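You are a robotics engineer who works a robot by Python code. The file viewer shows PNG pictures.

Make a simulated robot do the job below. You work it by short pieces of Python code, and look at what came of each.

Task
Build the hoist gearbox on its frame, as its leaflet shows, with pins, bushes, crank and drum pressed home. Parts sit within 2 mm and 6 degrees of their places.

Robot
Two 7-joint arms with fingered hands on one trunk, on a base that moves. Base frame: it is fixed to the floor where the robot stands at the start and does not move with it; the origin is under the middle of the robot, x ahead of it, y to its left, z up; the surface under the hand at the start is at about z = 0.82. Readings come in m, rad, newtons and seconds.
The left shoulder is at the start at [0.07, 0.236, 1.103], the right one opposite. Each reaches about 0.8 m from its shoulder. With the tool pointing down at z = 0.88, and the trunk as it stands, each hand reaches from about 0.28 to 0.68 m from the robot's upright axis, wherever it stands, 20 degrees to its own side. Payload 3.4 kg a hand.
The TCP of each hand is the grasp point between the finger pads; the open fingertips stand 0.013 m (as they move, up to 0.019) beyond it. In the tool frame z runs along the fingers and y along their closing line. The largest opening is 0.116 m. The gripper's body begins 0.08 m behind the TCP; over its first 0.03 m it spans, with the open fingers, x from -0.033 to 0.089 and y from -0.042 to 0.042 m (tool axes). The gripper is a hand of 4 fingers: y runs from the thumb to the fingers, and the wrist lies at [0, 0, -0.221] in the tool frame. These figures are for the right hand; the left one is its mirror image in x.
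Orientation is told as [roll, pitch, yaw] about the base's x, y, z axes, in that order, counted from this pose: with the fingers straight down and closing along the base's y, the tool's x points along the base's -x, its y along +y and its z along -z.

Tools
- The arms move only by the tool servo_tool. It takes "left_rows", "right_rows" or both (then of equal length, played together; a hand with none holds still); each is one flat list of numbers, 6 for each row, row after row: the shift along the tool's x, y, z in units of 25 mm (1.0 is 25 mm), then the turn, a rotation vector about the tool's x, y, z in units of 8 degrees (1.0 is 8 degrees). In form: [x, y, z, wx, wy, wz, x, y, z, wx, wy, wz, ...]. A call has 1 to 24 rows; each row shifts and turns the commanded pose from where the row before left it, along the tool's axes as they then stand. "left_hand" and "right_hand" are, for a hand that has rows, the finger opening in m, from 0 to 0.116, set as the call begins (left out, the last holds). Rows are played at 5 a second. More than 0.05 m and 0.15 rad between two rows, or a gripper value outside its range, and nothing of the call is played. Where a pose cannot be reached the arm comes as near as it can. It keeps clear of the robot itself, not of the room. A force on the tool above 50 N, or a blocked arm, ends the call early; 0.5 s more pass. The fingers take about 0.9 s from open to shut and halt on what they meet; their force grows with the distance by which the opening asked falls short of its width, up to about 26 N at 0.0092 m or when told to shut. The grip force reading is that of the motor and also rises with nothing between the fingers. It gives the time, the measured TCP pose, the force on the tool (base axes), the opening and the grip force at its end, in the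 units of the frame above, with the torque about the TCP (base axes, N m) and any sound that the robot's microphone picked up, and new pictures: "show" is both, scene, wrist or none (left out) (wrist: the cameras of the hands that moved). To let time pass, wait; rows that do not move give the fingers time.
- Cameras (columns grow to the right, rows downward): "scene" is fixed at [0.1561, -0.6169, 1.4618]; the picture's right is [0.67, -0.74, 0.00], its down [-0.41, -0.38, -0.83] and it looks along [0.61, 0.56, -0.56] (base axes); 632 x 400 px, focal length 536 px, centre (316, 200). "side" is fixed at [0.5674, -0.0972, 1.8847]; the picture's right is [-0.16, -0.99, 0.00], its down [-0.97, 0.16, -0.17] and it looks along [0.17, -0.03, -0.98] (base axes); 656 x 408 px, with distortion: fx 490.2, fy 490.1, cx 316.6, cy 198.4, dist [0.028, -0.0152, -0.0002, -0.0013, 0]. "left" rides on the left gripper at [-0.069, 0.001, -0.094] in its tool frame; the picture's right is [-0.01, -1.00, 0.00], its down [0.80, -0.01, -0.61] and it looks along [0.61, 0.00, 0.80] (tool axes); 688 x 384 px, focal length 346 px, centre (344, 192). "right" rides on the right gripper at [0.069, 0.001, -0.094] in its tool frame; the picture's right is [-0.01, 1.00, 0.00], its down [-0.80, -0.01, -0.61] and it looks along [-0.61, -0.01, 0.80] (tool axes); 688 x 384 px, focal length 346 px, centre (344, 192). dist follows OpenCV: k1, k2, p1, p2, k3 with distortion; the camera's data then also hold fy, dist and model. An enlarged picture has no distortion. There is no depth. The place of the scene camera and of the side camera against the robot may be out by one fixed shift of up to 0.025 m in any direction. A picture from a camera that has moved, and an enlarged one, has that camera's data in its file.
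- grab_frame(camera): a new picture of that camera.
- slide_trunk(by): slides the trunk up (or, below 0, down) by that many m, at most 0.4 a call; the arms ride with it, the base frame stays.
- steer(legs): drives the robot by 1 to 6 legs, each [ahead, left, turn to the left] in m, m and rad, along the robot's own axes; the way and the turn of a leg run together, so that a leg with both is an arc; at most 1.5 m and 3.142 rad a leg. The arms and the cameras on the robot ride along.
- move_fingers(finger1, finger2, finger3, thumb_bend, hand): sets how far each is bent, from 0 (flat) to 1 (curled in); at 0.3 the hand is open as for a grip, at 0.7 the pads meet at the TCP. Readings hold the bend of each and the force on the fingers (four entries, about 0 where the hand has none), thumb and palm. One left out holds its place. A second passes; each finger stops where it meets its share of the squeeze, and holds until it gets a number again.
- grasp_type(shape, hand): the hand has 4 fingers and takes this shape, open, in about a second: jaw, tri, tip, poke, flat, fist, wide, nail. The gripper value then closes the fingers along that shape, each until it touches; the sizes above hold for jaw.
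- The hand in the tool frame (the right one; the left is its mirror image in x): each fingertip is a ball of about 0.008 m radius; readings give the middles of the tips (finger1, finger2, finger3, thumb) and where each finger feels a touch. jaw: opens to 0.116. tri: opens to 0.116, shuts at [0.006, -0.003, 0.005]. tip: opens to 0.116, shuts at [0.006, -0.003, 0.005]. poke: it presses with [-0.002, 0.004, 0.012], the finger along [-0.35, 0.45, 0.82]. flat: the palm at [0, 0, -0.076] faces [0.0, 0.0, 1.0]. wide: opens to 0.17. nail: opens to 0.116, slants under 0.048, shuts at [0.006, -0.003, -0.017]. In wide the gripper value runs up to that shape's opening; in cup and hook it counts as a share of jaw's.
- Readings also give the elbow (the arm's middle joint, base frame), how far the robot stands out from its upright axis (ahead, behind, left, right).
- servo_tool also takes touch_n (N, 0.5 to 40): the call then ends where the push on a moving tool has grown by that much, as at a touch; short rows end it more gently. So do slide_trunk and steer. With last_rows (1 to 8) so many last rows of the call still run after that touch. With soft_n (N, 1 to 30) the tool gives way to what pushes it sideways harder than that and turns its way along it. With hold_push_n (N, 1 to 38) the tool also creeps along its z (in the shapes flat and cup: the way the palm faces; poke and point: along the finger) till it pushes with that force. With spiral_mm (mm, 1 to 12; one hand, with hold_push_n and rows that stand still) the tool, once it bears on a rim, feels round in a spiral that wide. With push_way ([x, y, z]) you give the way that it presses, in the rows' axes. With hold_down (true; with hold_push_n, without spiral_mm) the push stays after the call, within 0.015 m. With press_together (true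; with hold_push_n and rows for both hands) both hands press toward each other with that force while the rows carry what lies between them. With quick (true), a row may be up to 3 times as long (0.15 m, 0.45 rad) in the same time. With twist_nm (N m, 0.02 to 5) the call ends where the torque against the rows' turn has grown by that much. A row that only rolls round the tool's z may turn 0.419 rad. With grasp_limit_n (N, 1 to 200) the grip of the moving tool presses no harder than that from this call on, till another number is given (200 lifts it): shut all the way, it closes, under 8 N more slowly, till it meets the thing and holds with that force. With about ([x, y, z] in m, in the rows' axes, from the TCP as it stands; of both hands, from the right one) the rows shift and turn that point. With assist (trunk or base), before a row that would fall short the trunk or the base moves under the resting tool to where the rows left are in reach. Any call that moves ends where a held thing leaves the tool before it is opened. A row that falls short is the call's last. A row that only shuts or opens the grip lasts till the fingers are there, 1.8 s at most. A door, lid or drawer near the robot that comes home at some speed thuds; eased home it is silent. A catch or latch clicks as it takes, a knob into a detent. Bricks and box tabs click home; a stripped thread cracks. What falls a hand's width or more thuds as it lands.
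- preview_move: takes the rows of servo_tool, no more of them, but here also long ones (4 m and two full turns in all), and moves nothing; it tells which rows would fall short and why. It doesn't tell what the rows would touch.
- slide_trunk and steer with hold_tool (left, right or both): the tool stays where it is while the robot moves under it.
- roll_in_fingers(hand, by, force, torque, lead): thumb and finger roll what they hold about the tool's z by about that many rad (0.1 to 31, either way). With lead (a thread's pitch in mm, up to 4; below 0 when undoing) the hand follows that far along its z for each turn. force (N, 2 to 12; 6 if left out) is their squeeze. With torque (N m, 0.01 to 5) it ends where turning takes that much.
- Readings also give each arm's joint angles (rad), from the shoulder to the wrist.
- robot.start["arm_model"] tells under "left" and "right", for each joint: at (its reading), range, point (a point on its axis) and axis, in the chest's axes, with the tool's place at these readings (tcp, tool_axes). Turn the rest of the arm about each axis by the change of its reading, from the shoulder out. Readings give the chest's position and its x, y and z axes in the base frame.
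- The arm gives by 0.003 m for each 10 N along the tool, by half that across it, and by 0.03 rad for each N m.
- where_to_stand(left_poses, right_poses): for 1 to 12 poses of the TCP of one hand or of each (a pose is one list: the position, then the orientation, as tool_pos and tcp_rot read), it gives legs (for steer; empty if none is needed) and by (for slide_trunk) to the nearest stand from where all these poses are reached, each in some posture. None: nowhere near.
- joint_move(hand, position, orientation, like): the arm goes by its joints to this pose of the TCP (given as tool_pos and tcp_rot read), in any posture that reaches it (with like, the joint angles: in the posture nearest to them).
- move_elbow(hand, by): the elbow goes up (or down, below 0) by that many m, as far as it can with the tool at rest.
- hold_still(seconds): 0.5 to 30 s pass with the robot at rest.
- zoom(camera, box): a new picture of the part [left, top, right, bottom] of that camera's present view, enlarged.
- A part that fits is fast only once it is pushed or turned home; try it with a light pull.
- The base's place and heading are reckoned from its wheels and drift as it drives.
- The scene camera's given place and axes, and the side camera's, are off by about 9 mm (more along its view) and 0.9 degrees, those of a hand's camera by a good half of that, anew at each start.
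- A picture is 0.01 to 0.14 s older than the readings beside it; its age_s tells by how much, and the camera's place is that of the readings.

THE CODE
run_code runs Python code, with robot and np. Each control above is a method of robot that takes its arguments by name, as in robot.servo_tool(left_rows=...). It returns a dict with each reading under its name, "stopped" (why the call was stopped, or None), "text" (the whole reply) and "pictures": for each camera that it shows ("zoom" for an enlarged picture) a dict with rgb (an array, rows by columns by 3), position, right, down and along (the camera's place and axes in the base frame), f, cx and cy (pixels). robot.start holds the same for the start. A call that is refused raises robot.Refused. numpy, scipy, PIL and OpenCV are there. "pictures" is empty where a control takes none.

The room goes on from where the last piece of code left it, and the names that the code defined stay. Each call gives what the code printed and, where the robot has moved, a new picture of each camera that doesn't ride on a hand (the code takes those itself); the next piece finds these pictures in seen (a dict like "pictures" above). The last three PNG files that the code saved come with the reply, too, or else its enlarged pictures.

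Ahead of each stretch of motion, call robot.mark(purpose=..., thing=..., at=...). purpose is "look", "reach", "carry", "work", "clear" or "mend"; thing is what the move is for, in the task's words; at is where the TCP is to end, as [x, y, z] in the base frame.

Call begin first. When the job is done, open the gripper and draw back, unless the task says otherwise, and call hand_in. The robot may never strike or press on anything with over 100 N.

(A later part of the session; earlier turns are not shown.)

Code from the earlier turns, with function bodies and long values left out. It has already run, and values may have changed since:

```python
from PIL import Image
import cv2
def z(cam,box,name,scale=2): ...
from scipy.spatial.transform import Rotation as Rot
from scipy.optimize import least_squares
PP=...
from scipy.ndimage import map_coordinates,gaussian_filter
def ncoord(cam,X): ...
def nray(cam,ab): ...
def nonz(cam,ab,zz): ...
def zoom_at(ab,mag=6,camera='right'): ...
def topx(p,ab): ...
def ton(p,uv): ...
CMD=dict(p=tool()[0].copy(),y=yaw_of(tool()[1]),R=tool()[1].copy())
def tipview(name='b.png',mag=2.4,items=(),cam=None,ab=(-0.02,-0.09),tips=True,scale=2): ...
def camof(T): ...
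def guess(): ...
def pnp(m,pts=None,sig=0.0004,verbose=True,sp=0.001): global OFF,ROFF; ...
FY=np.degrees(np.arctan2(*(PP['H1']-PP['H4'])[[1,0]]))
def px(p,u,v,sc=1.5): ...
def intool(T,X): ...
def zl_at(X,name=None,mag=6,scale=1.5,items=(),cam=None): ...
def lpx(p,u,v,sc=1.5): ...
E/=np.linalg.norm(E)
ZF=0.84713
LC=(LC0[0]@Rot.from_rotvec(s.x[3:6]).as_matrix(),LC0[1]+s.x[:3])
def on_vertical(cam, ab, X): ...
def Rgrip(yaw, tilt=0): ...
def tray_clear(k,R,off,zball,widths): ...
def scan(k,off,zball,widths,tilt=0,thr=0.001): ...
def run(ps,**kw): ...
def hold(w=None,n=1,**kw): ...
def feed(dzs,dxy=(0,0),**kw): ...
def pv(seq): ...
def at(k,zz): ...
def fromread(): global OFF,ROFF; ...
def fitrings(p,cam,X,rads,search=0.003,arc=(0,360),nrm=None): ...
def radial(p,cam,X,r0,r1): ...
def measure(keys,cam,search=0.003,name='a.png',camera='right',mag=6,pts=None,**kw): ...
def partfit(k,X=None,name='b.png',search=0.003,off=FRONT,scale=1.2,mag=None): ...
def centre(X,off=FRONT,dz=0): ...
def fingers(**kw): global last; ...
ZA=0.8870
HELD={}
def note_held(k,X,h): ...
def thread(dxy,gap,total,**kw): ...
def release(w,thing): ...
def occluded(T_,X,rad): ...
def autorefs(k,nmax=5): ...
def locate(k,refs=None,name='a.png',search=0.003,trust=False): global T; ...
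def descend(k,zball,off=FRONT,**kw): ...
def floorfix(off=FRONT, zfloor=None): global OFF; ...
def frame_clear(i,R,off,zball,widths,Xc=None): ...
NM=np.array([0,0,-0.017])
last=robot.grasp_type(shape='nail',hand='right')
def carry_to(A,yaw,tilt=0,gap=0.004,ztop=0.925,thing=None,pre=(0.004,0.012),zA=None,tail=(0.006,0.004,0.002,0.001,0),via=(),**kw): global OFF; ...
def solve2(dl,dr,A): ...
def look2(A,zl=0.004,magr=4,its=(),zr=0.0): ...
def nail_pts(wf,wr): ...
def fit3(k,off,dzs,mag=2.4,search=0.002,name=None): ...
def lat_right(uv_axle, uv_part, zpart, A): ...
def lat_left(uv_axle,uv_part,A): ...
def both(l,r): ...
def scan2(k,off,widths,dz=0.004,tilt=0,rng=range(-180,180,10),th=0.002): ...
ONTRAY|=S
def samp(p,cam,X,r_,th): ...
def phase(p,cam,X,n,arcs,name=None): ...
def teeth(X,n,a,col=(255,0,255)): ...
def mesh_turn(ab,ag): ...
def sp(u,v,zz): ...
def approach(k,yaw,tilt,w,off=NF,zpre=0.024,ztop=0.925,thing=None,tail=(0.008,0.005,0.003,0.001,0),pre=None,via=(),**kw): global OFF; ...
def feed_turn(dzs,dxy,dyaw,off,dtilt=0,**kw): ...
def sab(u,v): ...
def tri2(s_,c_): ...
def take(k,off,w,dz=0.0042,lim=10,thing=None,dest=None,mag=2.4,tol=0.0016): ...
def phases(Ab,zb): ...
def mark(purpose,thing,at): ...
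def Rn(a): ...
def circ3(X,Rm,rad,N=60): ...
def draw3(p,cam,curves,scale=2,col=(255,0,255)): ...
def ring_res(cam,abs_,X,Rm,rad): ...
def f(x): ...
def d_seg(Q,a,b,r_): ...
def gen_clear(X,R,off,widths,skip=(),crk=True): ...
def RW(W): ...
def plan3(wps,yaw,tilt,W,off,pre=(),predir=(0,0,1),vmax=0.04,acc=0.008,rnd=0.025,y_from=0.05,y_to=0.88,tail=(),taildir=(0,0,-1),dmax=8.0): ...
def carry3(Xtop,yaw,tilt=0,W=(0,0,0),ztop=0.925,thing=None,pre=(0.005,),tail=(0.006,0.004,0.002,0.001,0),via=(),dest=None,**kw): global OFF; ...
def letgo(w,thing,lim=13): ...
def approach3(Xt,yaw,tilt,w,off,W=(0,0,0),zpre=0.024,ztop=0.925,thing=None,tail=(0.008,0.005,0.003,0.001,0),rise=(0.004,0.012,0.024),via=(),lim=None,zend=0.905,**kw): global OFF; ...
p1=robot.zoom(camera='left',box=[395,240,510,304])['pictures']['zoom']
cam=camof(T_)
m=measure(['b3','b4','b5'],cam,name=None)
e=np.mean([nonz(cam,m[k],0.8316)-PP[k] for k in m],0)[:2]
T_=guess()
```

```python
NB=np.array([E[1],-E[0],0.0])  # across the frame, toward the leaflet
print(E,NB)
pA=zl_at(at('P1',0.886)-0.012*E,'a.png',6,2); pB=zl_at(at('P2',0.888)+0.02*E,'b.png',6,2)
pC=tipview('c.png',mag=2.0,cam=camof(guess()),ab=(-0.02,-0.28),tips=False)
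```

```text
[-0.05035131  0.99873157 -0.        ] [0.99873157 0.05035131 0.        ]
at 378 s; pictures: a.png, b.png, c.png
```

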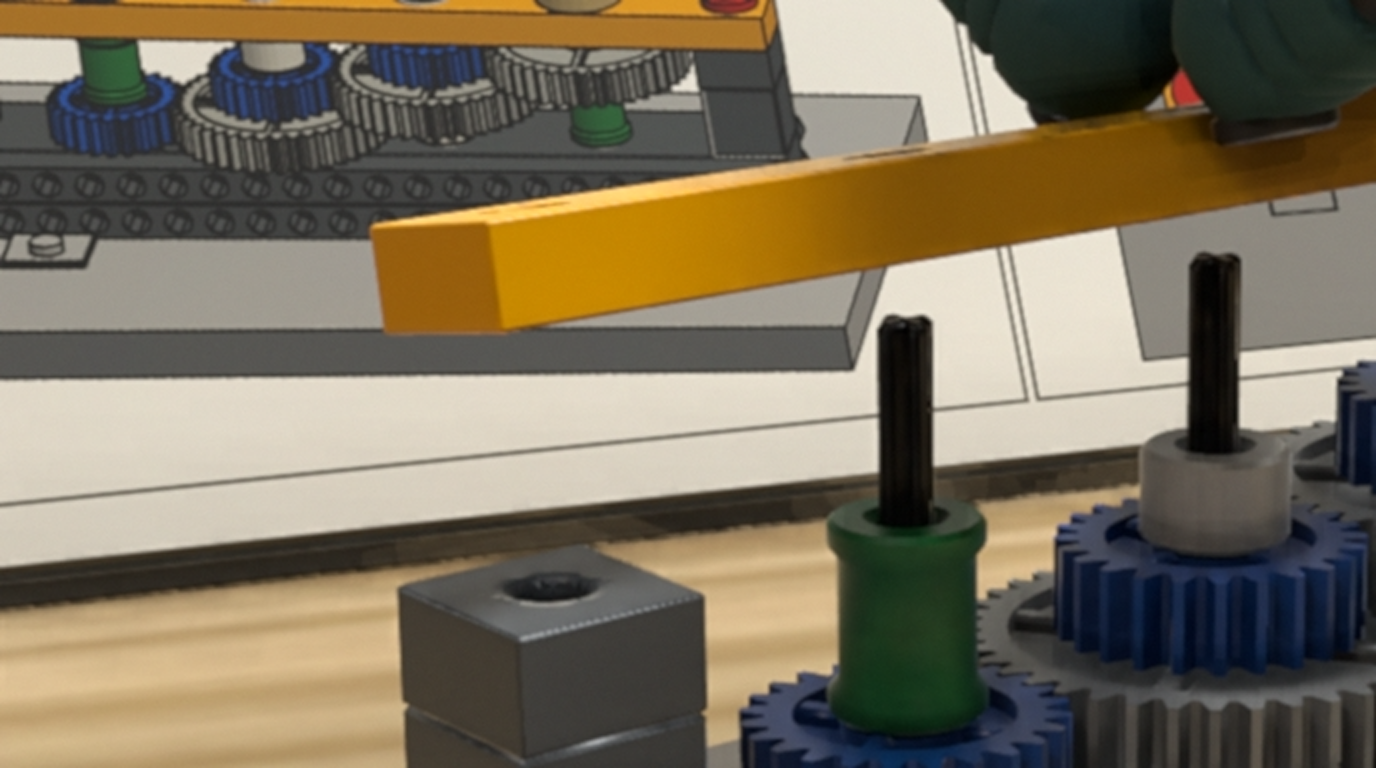

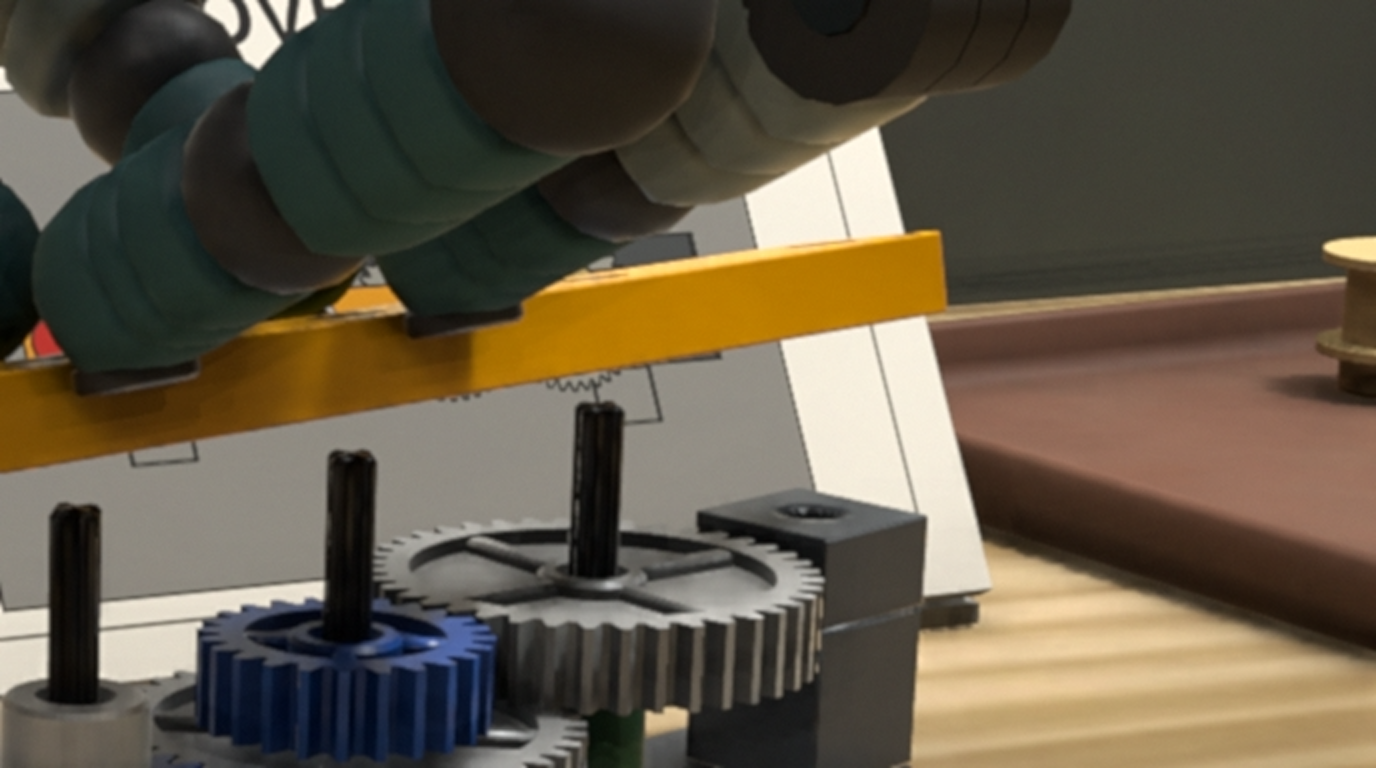

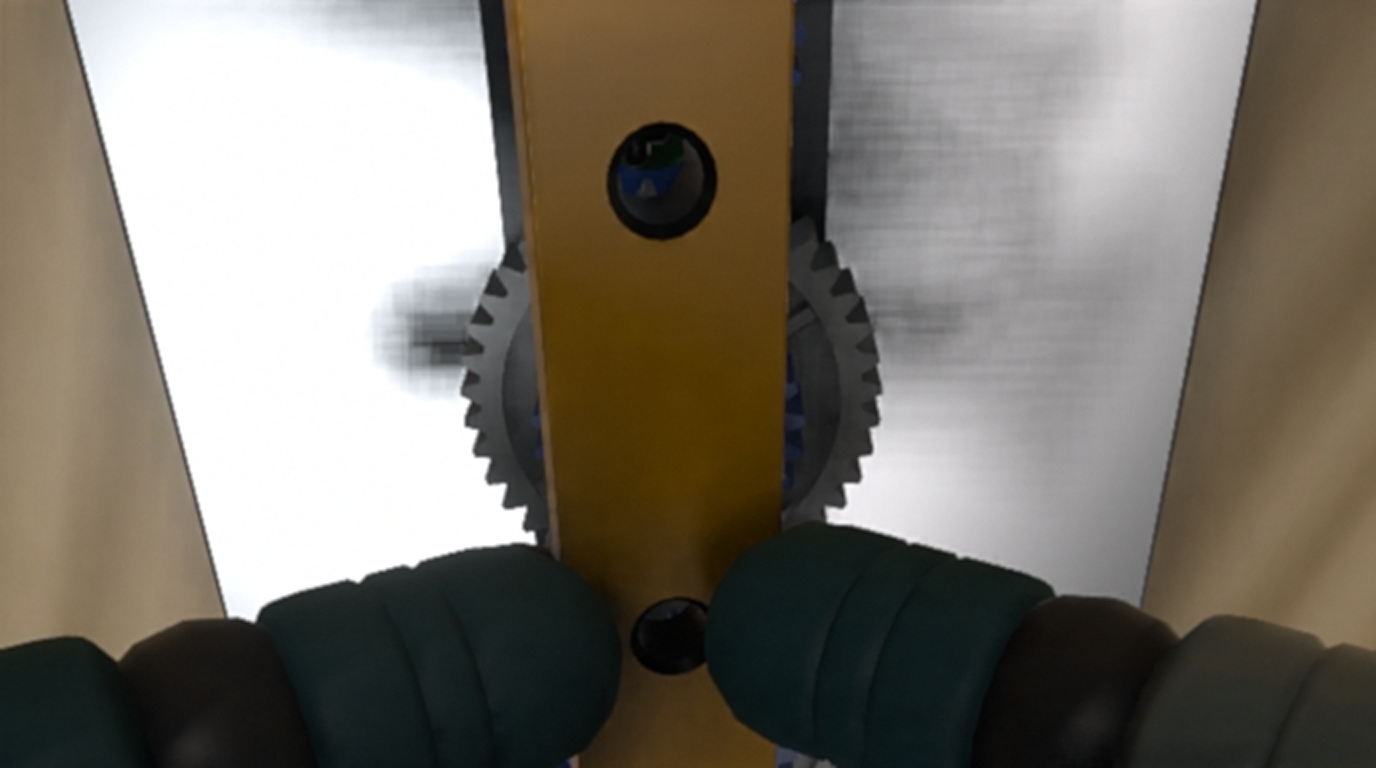

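```python
ZU=np.array([0,0,1.0]); RF=np.stack([E,-NB,ZU],1)   # frame axes: x along E, y toward the robot, z up
print(np.linalg.det(RF))
def post(P,se,sn): return at(P,0.8721)+se*0.008*E+sn*0.008*NB
def beam_holes_right(T_,R_tool=None,X_tool=None):
    cam=camof(T_); out={}
    for x in (0.048,-0.016,-0.048,-0.08):
        X=T_[0]+T_[1]@(np.array([x,0,0])+HELD['top']); p=zoom_at(ncoord(cam,X)[0],6)
        # dark blob's middle
        im=p['rgb'].astype(float); v=gaussian_filter(im[...,0]-im[...,2],1.0); u0,v0=topx(p,ncoord(cam,X))[0]; rad=0.0062*p['f']/np.linalg.norm(X-cam[1])
        yy,xx=np.mgrid[:v.shape[0],:v.shape[1]]; near=np.hypot(xx-u0,yy-v0)<rad
        th=0.45*np.percentile(v[near],80); n,lab,st,cen=cv2.connectedComponentsWithStats(((v<th)&near).astype(np.uint8))
        i=1+np.argmin([np.hypot(*(c-[u0,v0]))+(1e3 if st[j+1,4]<200 else 0) for j,c in enumerate(cen[1:])]); out[x]=ton(p,cen[i])
    return out
def fit_beam(Lpts,Lrefs,Rholes,Rlines,Rrefs):
    T0=guess(); C0=T0[0]+T0[1]@HELD['top']
    def un(x):
        Rb=RF@Rot.from_rotvec(x[3:6]).as_matrix(); Cb=C0+x[:3]
        cl=(LC[0]@Rot.from_rotvec([x[12],x[13],0]).as_matrix(),LC[1]); Rr=Rot.from_rotvec(x[9:12]).as_matrix()@T0[1]
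        return Cb,Rb,cl,(T0[0]+x[6:9],Rr)
    def f(x):
        Cb,Rb,cl,Th=un(x); cr=camof(Th); r=[]
        for loc,ab_ in Lpts: r+=list((ncoord(cl,Cb+Rb@np.array(loc))[0]-ab_)/0.0005)
        for X,ab_ in Lrefs: r+=list((ncoord(cl,X)[0]-ab_)/0.0005)
        for xx,ab_ in Rholes.items(): r+=list((ncoord(cr,Cb+Rb@np.array([xx,0,0]))[0]-ab_)/0.001)
        for X,u_,ab_ in Rlines:
            o,dd=nray(cr,ab_); n=np.cross(dd,u_); r.append((X-o)@n/np.linalg.norm(n)/0.00015)
        for X,ab_ in Rrefs: r+=list((ncoord(cr,X)[0]-ab_)/0.002)
        return np.concatenate([r,x[6:9]/0.002,x[9:12]/0.003,x[12:14]/0.002])
    s=least_squares(f,np.zeros(14),x_scale=1e-3,loss='soft_l1',f_scale=2); Cb,Rb,cl,Th=un(s.x)
    print('res',s.fun[:-8].round(1)); print('hand corr',(s.x[6:12]*1e3).round(2),'rot (roll,pitch,yaw) deg',np.degrees(s.x[3:6]).round(2))
    for i,xx in enumerate((0.048,0.016,-0.016,-0.048)): print('A%d'%(i+1),(RF.T@(Cb+Rb@np.array([xx,0,-0.0085])-PP['A%d'%(i+1)])*1e3).round(2),end=' ')
    print(); return Cb,Rb,cl,Th
hw=0.0079; hl=0.0879
Lpts=[((hl,-hw,0),lpx(pA,371,228,2)),((hl,hw,0),lpx(pA,488,222,2)),((hl,hw,-0.0085),lpx(pA,501,331,2)),((hl,-hw,-0.0085),lpx(pA,384,333,2)),((-hl,hw,0),lpx(pB,941,231,2)),((-hl,hw,-0.0085),lpx(pB,947,311,2))]
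Lrefs=[(post('P1',1,1),lpx(pA,399,586,2)),(post('P1',1,-1),lpx(pA,521,641,2)),(post('P1',-1,-1),lpx(pA,705,596,2)),(post('P2',1,1),lpx(pB,697,512,2)),(post('P2',1,-1),lpx(pB,827,545,2)),(post('P2',-1,-1),lpx(pB,926,516,2))]
T_=guess(); Rh=beam_holes_right(T_); cam=camof(T_)
Xr,sc=fitrings(pC,cam,at('A2',0.8557),(0.0169,),0.003); print(sc,(Xr-at('A2',0.8557))*1e3)
Rl=[(at('H1',ZF)-0.016*NB,E,px(pC,481,10,2)),(at('H1',ZF)-0.016*NB,E,px(pC,505,235,2)),(at('H1',ZF)+0.016*NB,E,px(pC,833,10,2)),(at('H1',ZF)+0.016*NB,E,px(pC,826,230,2))]
Cb,Rb,cl,Th=fit_beam(Lpts,Lrefs,Rh,Rl,[(at('A2',0.8557),ncoord(cam,Xr)[0])])
print('in tool',(intool(Th,Cb)*1e3).round(2))
```

```text
1.0
4.067063671821386 [-0.44168977 -0.39000674  0.        ]
res [ 0.3  4.4  1.   2.  -0.2 -4.9 -0.8 -2.1  0.4  2.5  0.  -1.9  0.2 -1.5  0.8 -0.5 -1.8  0.   0.9  0.   0.2  1.8 -2.2  0.  -0.1  0.5 -0.  -0.4 -0.1 -0.2 -0.1
  0.1 -0.4 -0.9  1.2  1.3 -1.  -1.3]
hand corr [ 0.65 -0.17 -0.25  3.69 -1.38 -1.98] rot (roll,pitch,yaw) deg [ 9.94 -0.56 -0.43]
A1 [-0.05 -0.34  4.78] A2 [-0.07 -0.09  4.49] A3 [-0.06  0.19  4.2 ] A4 [-0.05  0.46  3.91] 
in tool [-0.29  1.65 -9.94]
at 378 s; pictures: 697_zoom.png, 698_zoom.png, 699_zoom.png
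```

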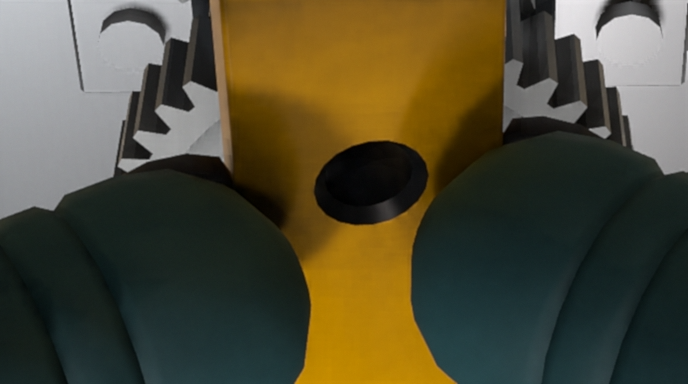

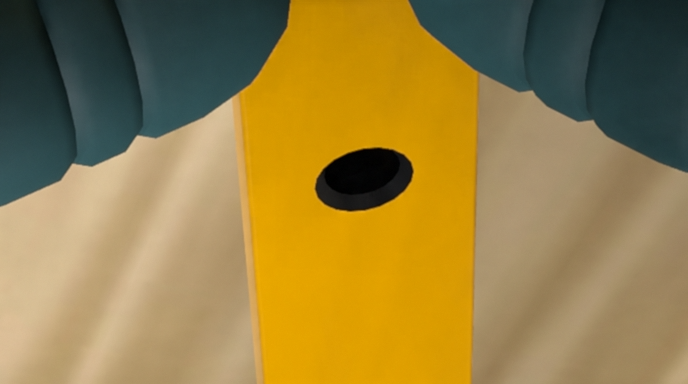

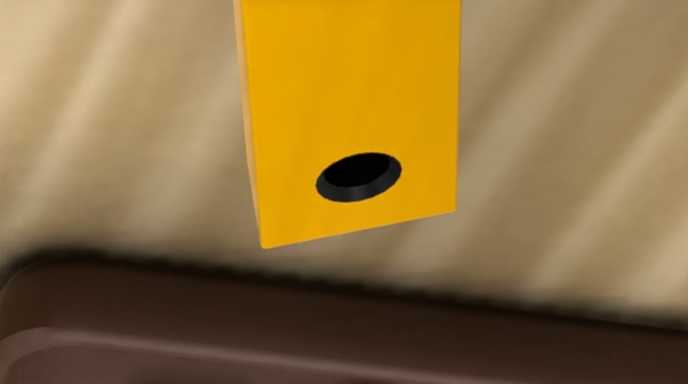

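```python
def setR(R):
    # express R as lean * Rgrip(y,t)
    n=-(R@Rgrip(0,CMD['t']).T@Rgrip(0,0))[:,2] if False else (R@Rgrip(CMD['y'],CMD['t']).T)[:,2]
    ax=np.cross(ZU,n); W=ax/(np.linalg.norm(ax)+1e-12)*np.arccos(np.clip(n[2],-1,1)); M=RW(W).T@R@Rgrip(CMD['y'],CMD['t']).T
    CMD['y']=CMD['y']+np.degrees(np.arctan2(M[1,0],M[0,0])); CMD['W']=W
def nudge(piv_tool,Rc,dX,dzs,nrot=2,**kw):
    P0=CMD['p']+CMD['R']@piv_tool; rv=Rot.from_matrix(Rc).as_rotvec(); out=[]; R0_=CMD['R']
    for i,dz in enumerate(np.cumsum(dzs)):
        f_=min(1,(i+1)/nrot); R=RW(rv*f_)@R0_; out.append((P0+np.array([dX[0]*f_,dX[1]*f_,-dz])-R@piv_tool,R,CMD['y'],CMD['t']))
    r=run(out,**kw); setR(CMD['R']); return r
BT=0.0079
Bb=Cb+Rb@np.array([0,0,-0.0082]); HELD['top']=intool(Th,Cb); dX=PP['mid']-Bb; print(dX*1e3)
nudge(intool(Th,Bb),RF@Rb.T,dX,[0.0004,0.0008,0.0006,0.0002,0],nrot=3)
print(CMD['y'],CMD['W'])
pA=zl_at(at('P1',0.886)-0.012*E,'a.png',6,2); pB=zl_at(at('P2',0.888)+0.02*E,'b.png',6,2)
pC=tipview('c.png',mag=2.0,cam=camof(guess()),ab=(-0.02,-0.28),tips=False)
```

```text
[-0.00770493  0.0680758  -4.63868294]
clock: 378.9 ; tool_pos: [0.7203, 0.1204, 0.8877] ; tcp_rot: [0.169, -0.009, -1.514] ; force: [-0.2, -0.2, -0.7] ; moment: [0.01, 0.03, -0.04] ; width: 0.0054 ; grasp_force: 12.6 ; finger forces: [12.2, 9.5, 11.8, 0.0, 12.7, 0.1] ; fingertips: [[0.0192, 0.0088, -0.0193], [-0.0184, 0.0092, -0.0201], [-0.0189, -0.0118, -0.0158], [0.019, -0.0122, -0.0165]] ; touch: [[0.0183, 0.0056, -0.011], [-0.0183, 0.0063, -0.012], [-0.0178, -0.0099, -0.0069], [0.0194, -0.0092, -0.007]] ; joint angles: [1.342, 0.716, -1.265, 1.663, 1.237, -1.74, 1.527] ; right joints allow a turn about the tool's z of: [1.571, -4.538]
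meas-cmd [-2.3 -1.6 -3.3] [ 1.  5. -0.]
-86.6840149322451 [-0.00032965 -0.17377875  0.        ]
at 379 s; pictures: scene, side, a.png, b.png, c.png
```

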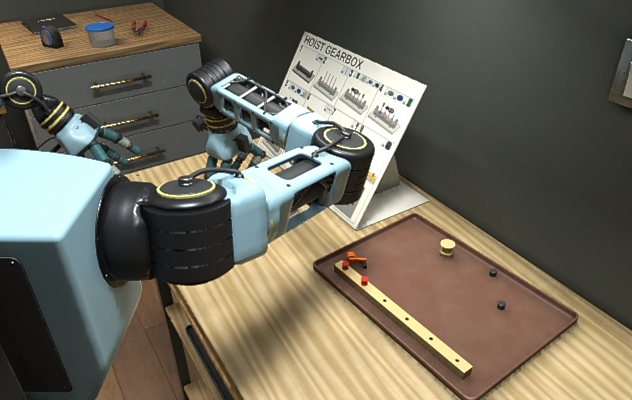

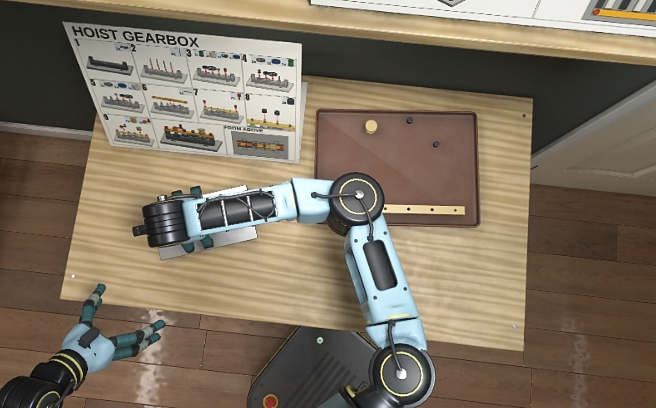

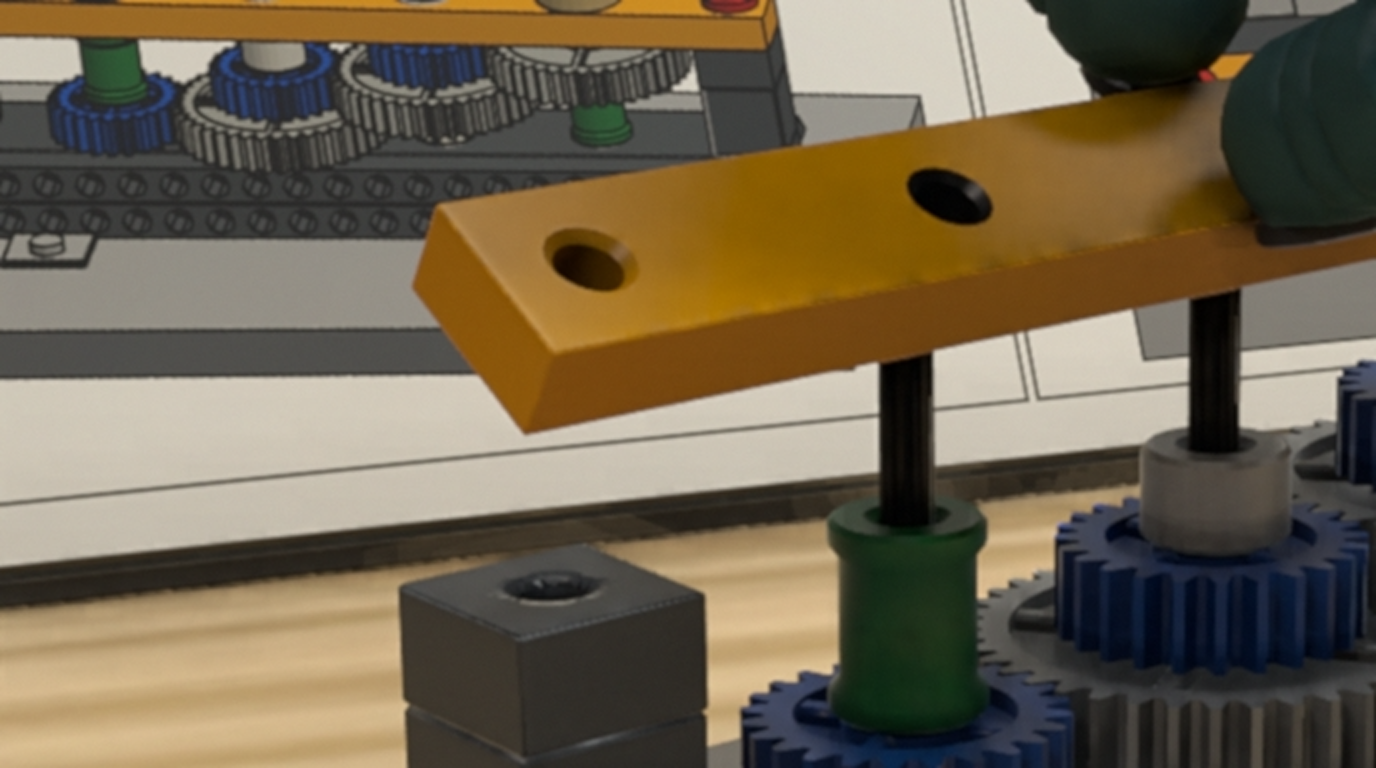

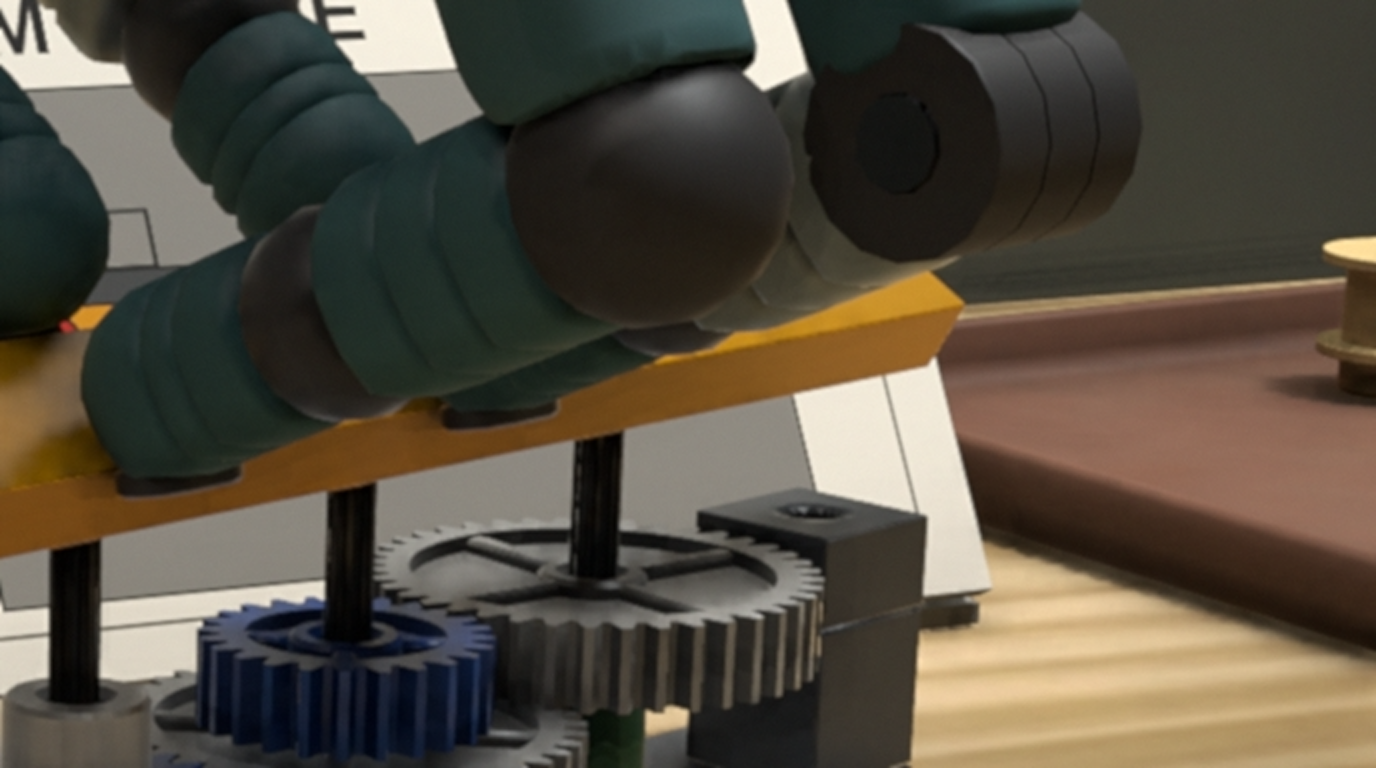

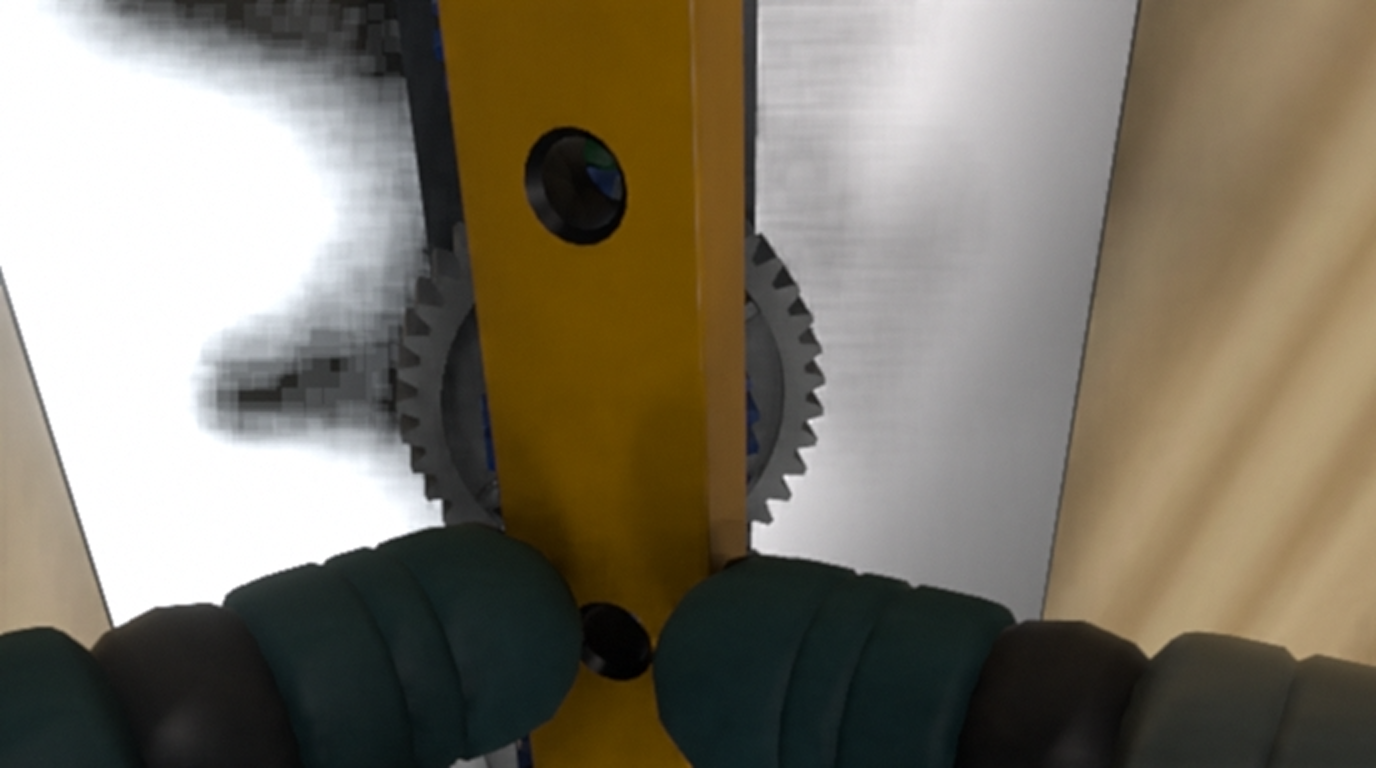

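```python
piv=np.array([0,0.0002,-0.003])
nudge(piv,RW(np.array([-0.00033,-0.01,0]))@RW(CMD['W']).T,(0,0),[-0.0006,-0.0002,0,0,0,0],nrot=3,grasp_limit_n=6,hand=0.0)
pA=zl_at(at('P1',0.886)-0.012*E,'a.png',6,2); pB=zl_at(at('P2',0.888)+0.02*E,'b.png',6,2)
pC=tipview('c.png',mag=2.0,cam=camof(guess()),ab=(-0.02,-0.28),tips=False)
```

```text
clock: 380.3 ; tool_pos: [0.7198, 0.1216, 0.8885] ; tcp_rot: [0.007, -0.002, -1.514] ; force: [-0.4, -0.7, 0.0] ; mean force: [0.0, 0.13, -0.02] ; moment: [-0.01, 0.02, 0.02] ; width: 0.0061 ; grasp_force: 5.9 ; finger forces: [5.5, 5.1, 4.9, 0.1, 5.2, 0.1] ; fingertips: [[0.0187, 0.0106, -0.0172], [-0.0191, 0.0113, -0.0168], [-0.0184, -0.0114, -0.0181], [0.0187, -0.0108, -0.018]] ; touch: [[0.0173, 0.0082, -0.0091], [-0.0193, 0.0088, -0.0091], [-0.0191, -0.0072, -0.0102], [0.0198, -0.0076, -0.0098]] ; joint angles: [1.332, 0.695, -1.215, 1.534, 1.365, -1.759, 1.436] ; right joints allow a turn about the tool's z of: [1.571, -4.363]
meas-cmd [-2.3 -0.4 -3.3] [-1.  3. -1.]
at 380 s; pictures: scene, side, a.png, b.png, c.png
```

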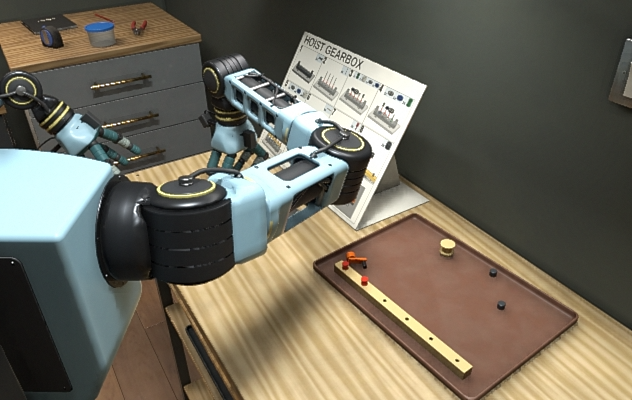

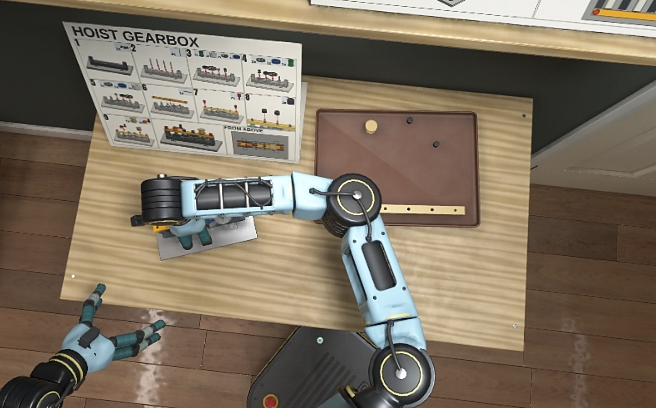

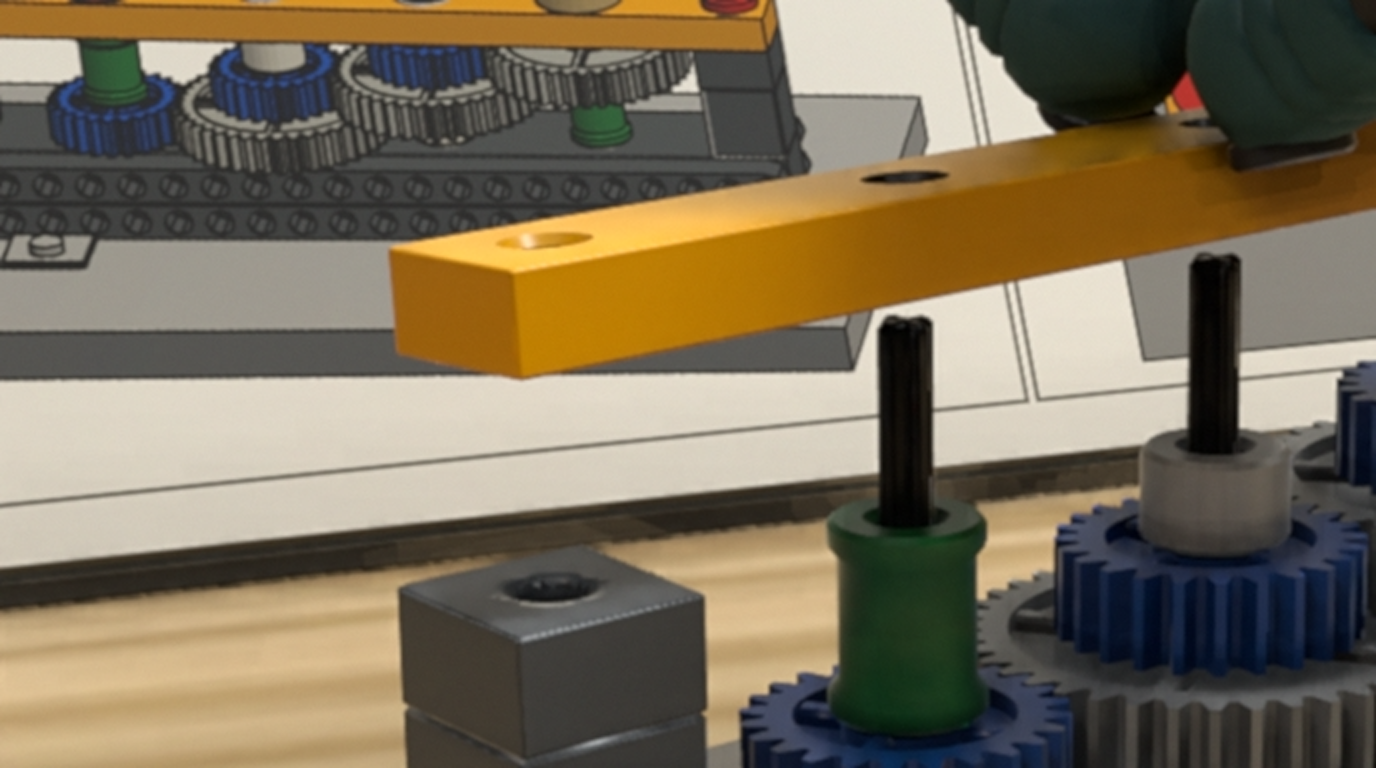

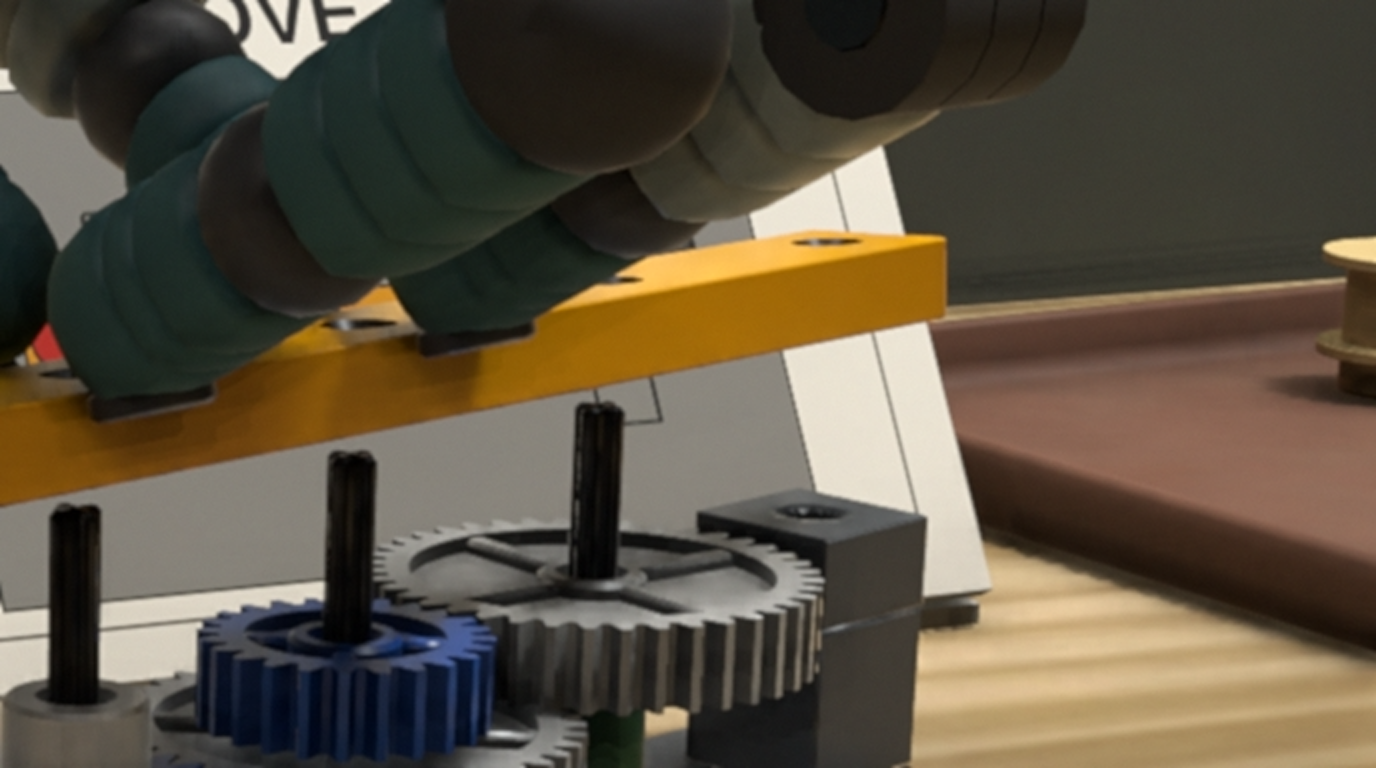

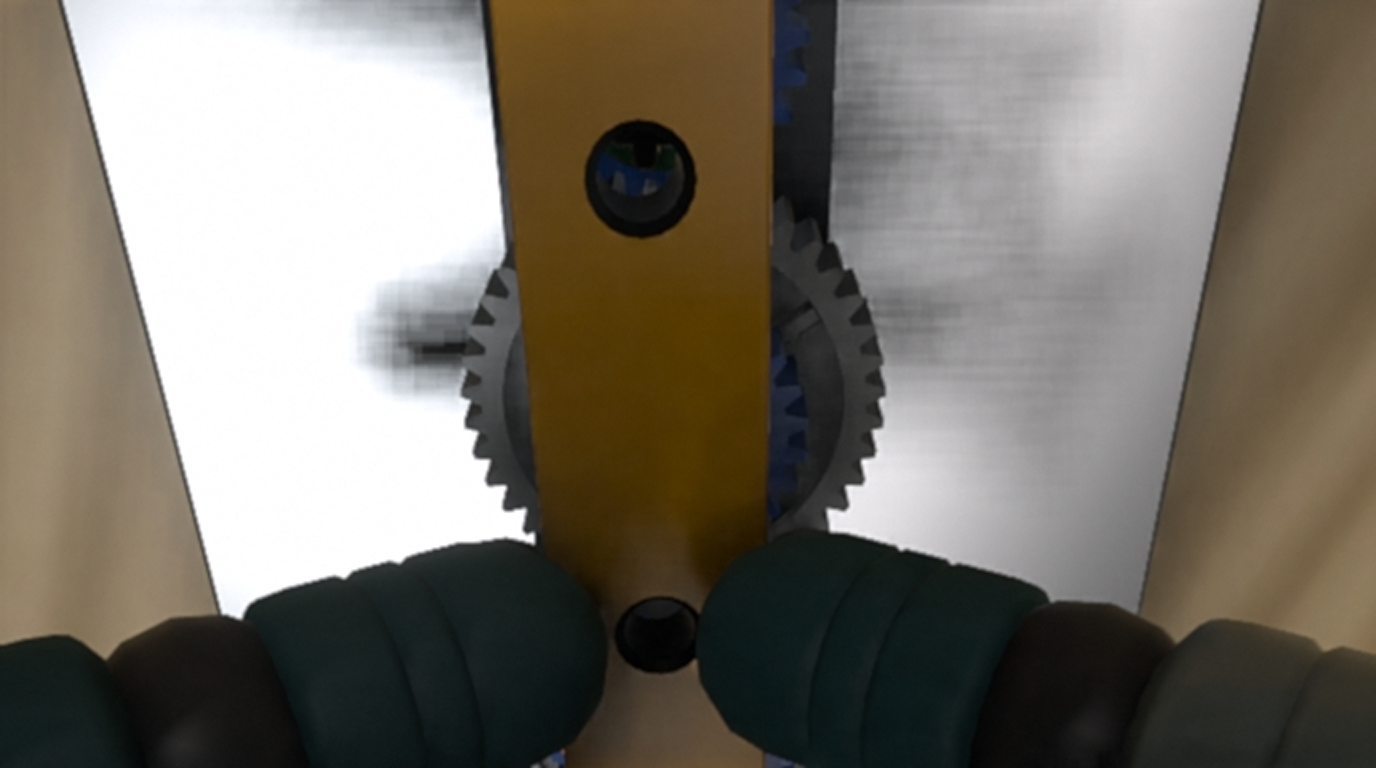

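```python
BT=0.0077; HELD['top']=np.array([0,0.0003,-0.011])
Lpts=[((hl,-hw,0),lpx(pA,390,248,2)),((hl,hw,0),lpx(pA,517,271,2)),((hl,hw,-BT),lpx(pA,522,378,2)),((hl,-hw,-BT),lpx(pA,396,353,2)),((-hl,hw,0),lpx(pB,945,236,2)),((-hl,hw,-BT),lpx(pB,946,317,2)),
      ((0.08,0,0),lpx(pA,546,240,2)),((0.048,0,0),lpx(pA,905,176.5,2)),((-0.08,0,0),lpx(pB,827,242,2))]
Lrefs=[(post('P1',1,1),lpx(pA,399,586,2)),(post('P1',1,-1),lpx(pA,521,641,2)),(post('P1',-1,-1),lpx(pA,705,596,2)),(post('P2',1,1),lpx(pB,697,512,2)),(post('P2',1,-1),lpx(pB,827,545,2)),(post('P2',-1,-1),lpx(pB,926,516,2))]
T_=guess(); Rh=beam_holes_right(T_); cam=camof(T_)
Xr,sc=fitrings(pC,cam,at('A2',0.8557),(0.0169,),0.003); print(sc,(Xr-at('A2',0.8557))*1e3)
Rl=[(at('H1',ZF)-0.016*NB,E,px(pC,483,10,2)),(at('H1',ZF)-0.016*NB,E,px(pC,506,235,2)),(at('H1',ZF)+0.016*NB,E,px(pC,837,10,2)),(at('H1',ZF)+0.016*NB,E,px(pC,830,230,2))]
Cb,Rb,cl,Th=fit_beam(Lpts,Lrefs,Rh,Rl,[(at('A2',0.8557),ncoord(cam,Xr)[0])])
print('in tool',(intool(Th,Cb)*1e3).round(2))
for A,p_,uv in (('A1',pA,(905,324)),('A2',pA,(1215,262)),('A3',pB,(352,459)),('A4',pB,(599,411))): print(A,np.round(np.array(on_vertical(cl,lpx(p_,*uv,2),PP[A]))*1e3,2))
pD=tipview('c.png',mag=1.0,cam=camof(Th),ab=(0,0),tips=False,items=[(at('A2',0.8557),0.021,(255,0,255)),(at('A3',0.8637),0.021,(255,0,255)),(at('A4',0.8717),0.021,(255,0,255))])
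```

```text
4.129692845147667 [-0.17961115  0.17934743  0.        ]
res [-0.2  0.8  2.3  0.9  0.3 -1.  -1.9 -0.  -0.1 -0.1  0.3  0.1 -0.3 -0.2 -0.1 -0.4  0.2  0.4  0.3 -1.6  0.9 -0.6 -1.7 -0.1  1.  -0.   0.3  1.7 -2.1 -0.1 -0.2
  0.4  0.1 -0.6 -0.1 -0.2 -0.1  0.2 -0.4 -1.2  2.   1.  -1.  -0.2]
hand corr [ 0.39 -0.39 -0.24  2.25 -1.28 -2.18] rot (roll,pitch,yaw) deg [4.19 0.2  0.27]
A1 [-0.24  1.03  2.85] A2 [-0.27  0.86  2.95] A3 [-0.26  0.72  3.06] A4 [-0.25  0.57  3.16] 
in tool [-0.26  0.6  -9.9 ]
A1 [886.87   0.24]
A2 [886.86   0.02]
A3 [886.73  -0.  ]
A4 [886.62   0.01]
at 380 s; pictures: c.png
```

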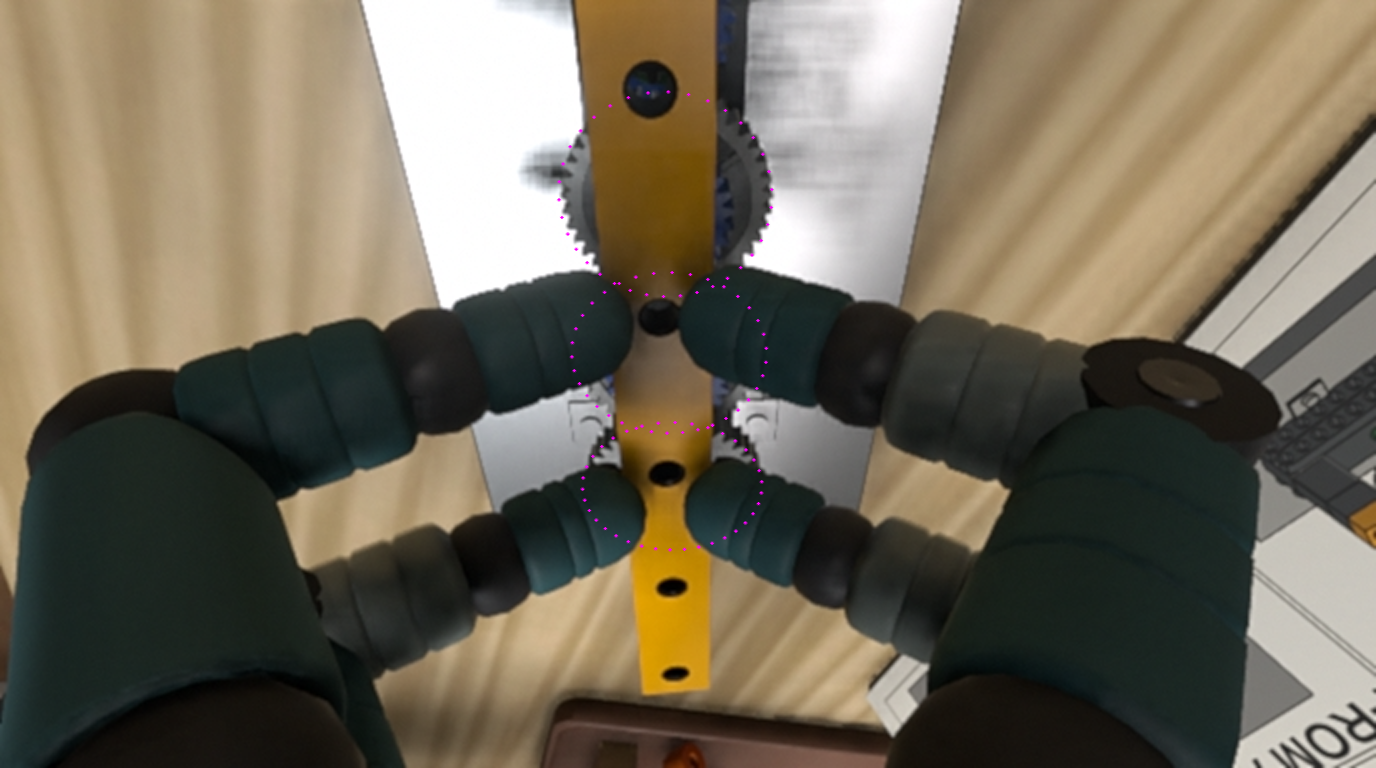

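```python
Bb=Cb+Rb@np.array([0,0,-BT]); dX=PP['mid']-Bb; print((RF.T@dX*1e3).round(2)); dX=dX-0.00008*NB
Rc=RF@Rot.from_rotvec(np.radians([-2.5,-0.2,-0.27])).as_matrix()@RF.T
nudge(intool(Th,Bb),Rc,dX,[0.0008,0.0012,0.0008]+[0.0007]*7+[0.0012],nrot=2,touch_n=3)
pA=zl_at(at('mid',0.882),'a.png',3.4,2)
pC=tipview('b.png',mag=2.0,cam=camof(guess()),ab=(-0.02,-0.28),tips=False)
```

```text
[ 0.26 -0.73 -3.8 ]
clock: 382.9 ; tool_pos: [0.7197, 0.1213, 0.8797] ; tcp_rot: [0.055, 0.001, -1.52] ; force: [0.3, 0.0, 0.5] ; moment: [-0.04, 0.03, 0.01] ; width: 0.0061 ; grasp_force: 5.9 ; finger forces: [5.6, 4.2, 4.4, 0.0, 5.3, 0.1] ; fingertips: [[0.0187, 0.0113, -0.0179], [-0.0183, 0.0115, -0.0178], [-0.0184, -0.0114, -0.0181], [0.0187, -0.0107, -0.0171]] ; touch: [[0.0179, 0.0084, -0.0094], [-0.0197, 0.0076, -0.0093], [-0.0176, -0.0082, -0.0086], [0.0185, -0.0078, -0.0086]] ; joint angles: [1.316, 0.703, -1.23, 1.571, 1.318, -1.731, 1.464] ; right joints allow a turn about the tool's z of: [1.571, -4.363]
meas-cmd [-3.2 -1.  -3.2] [-1. -1. -2.]
at 383 s; pictures: scene, side, a.png, b.png
```

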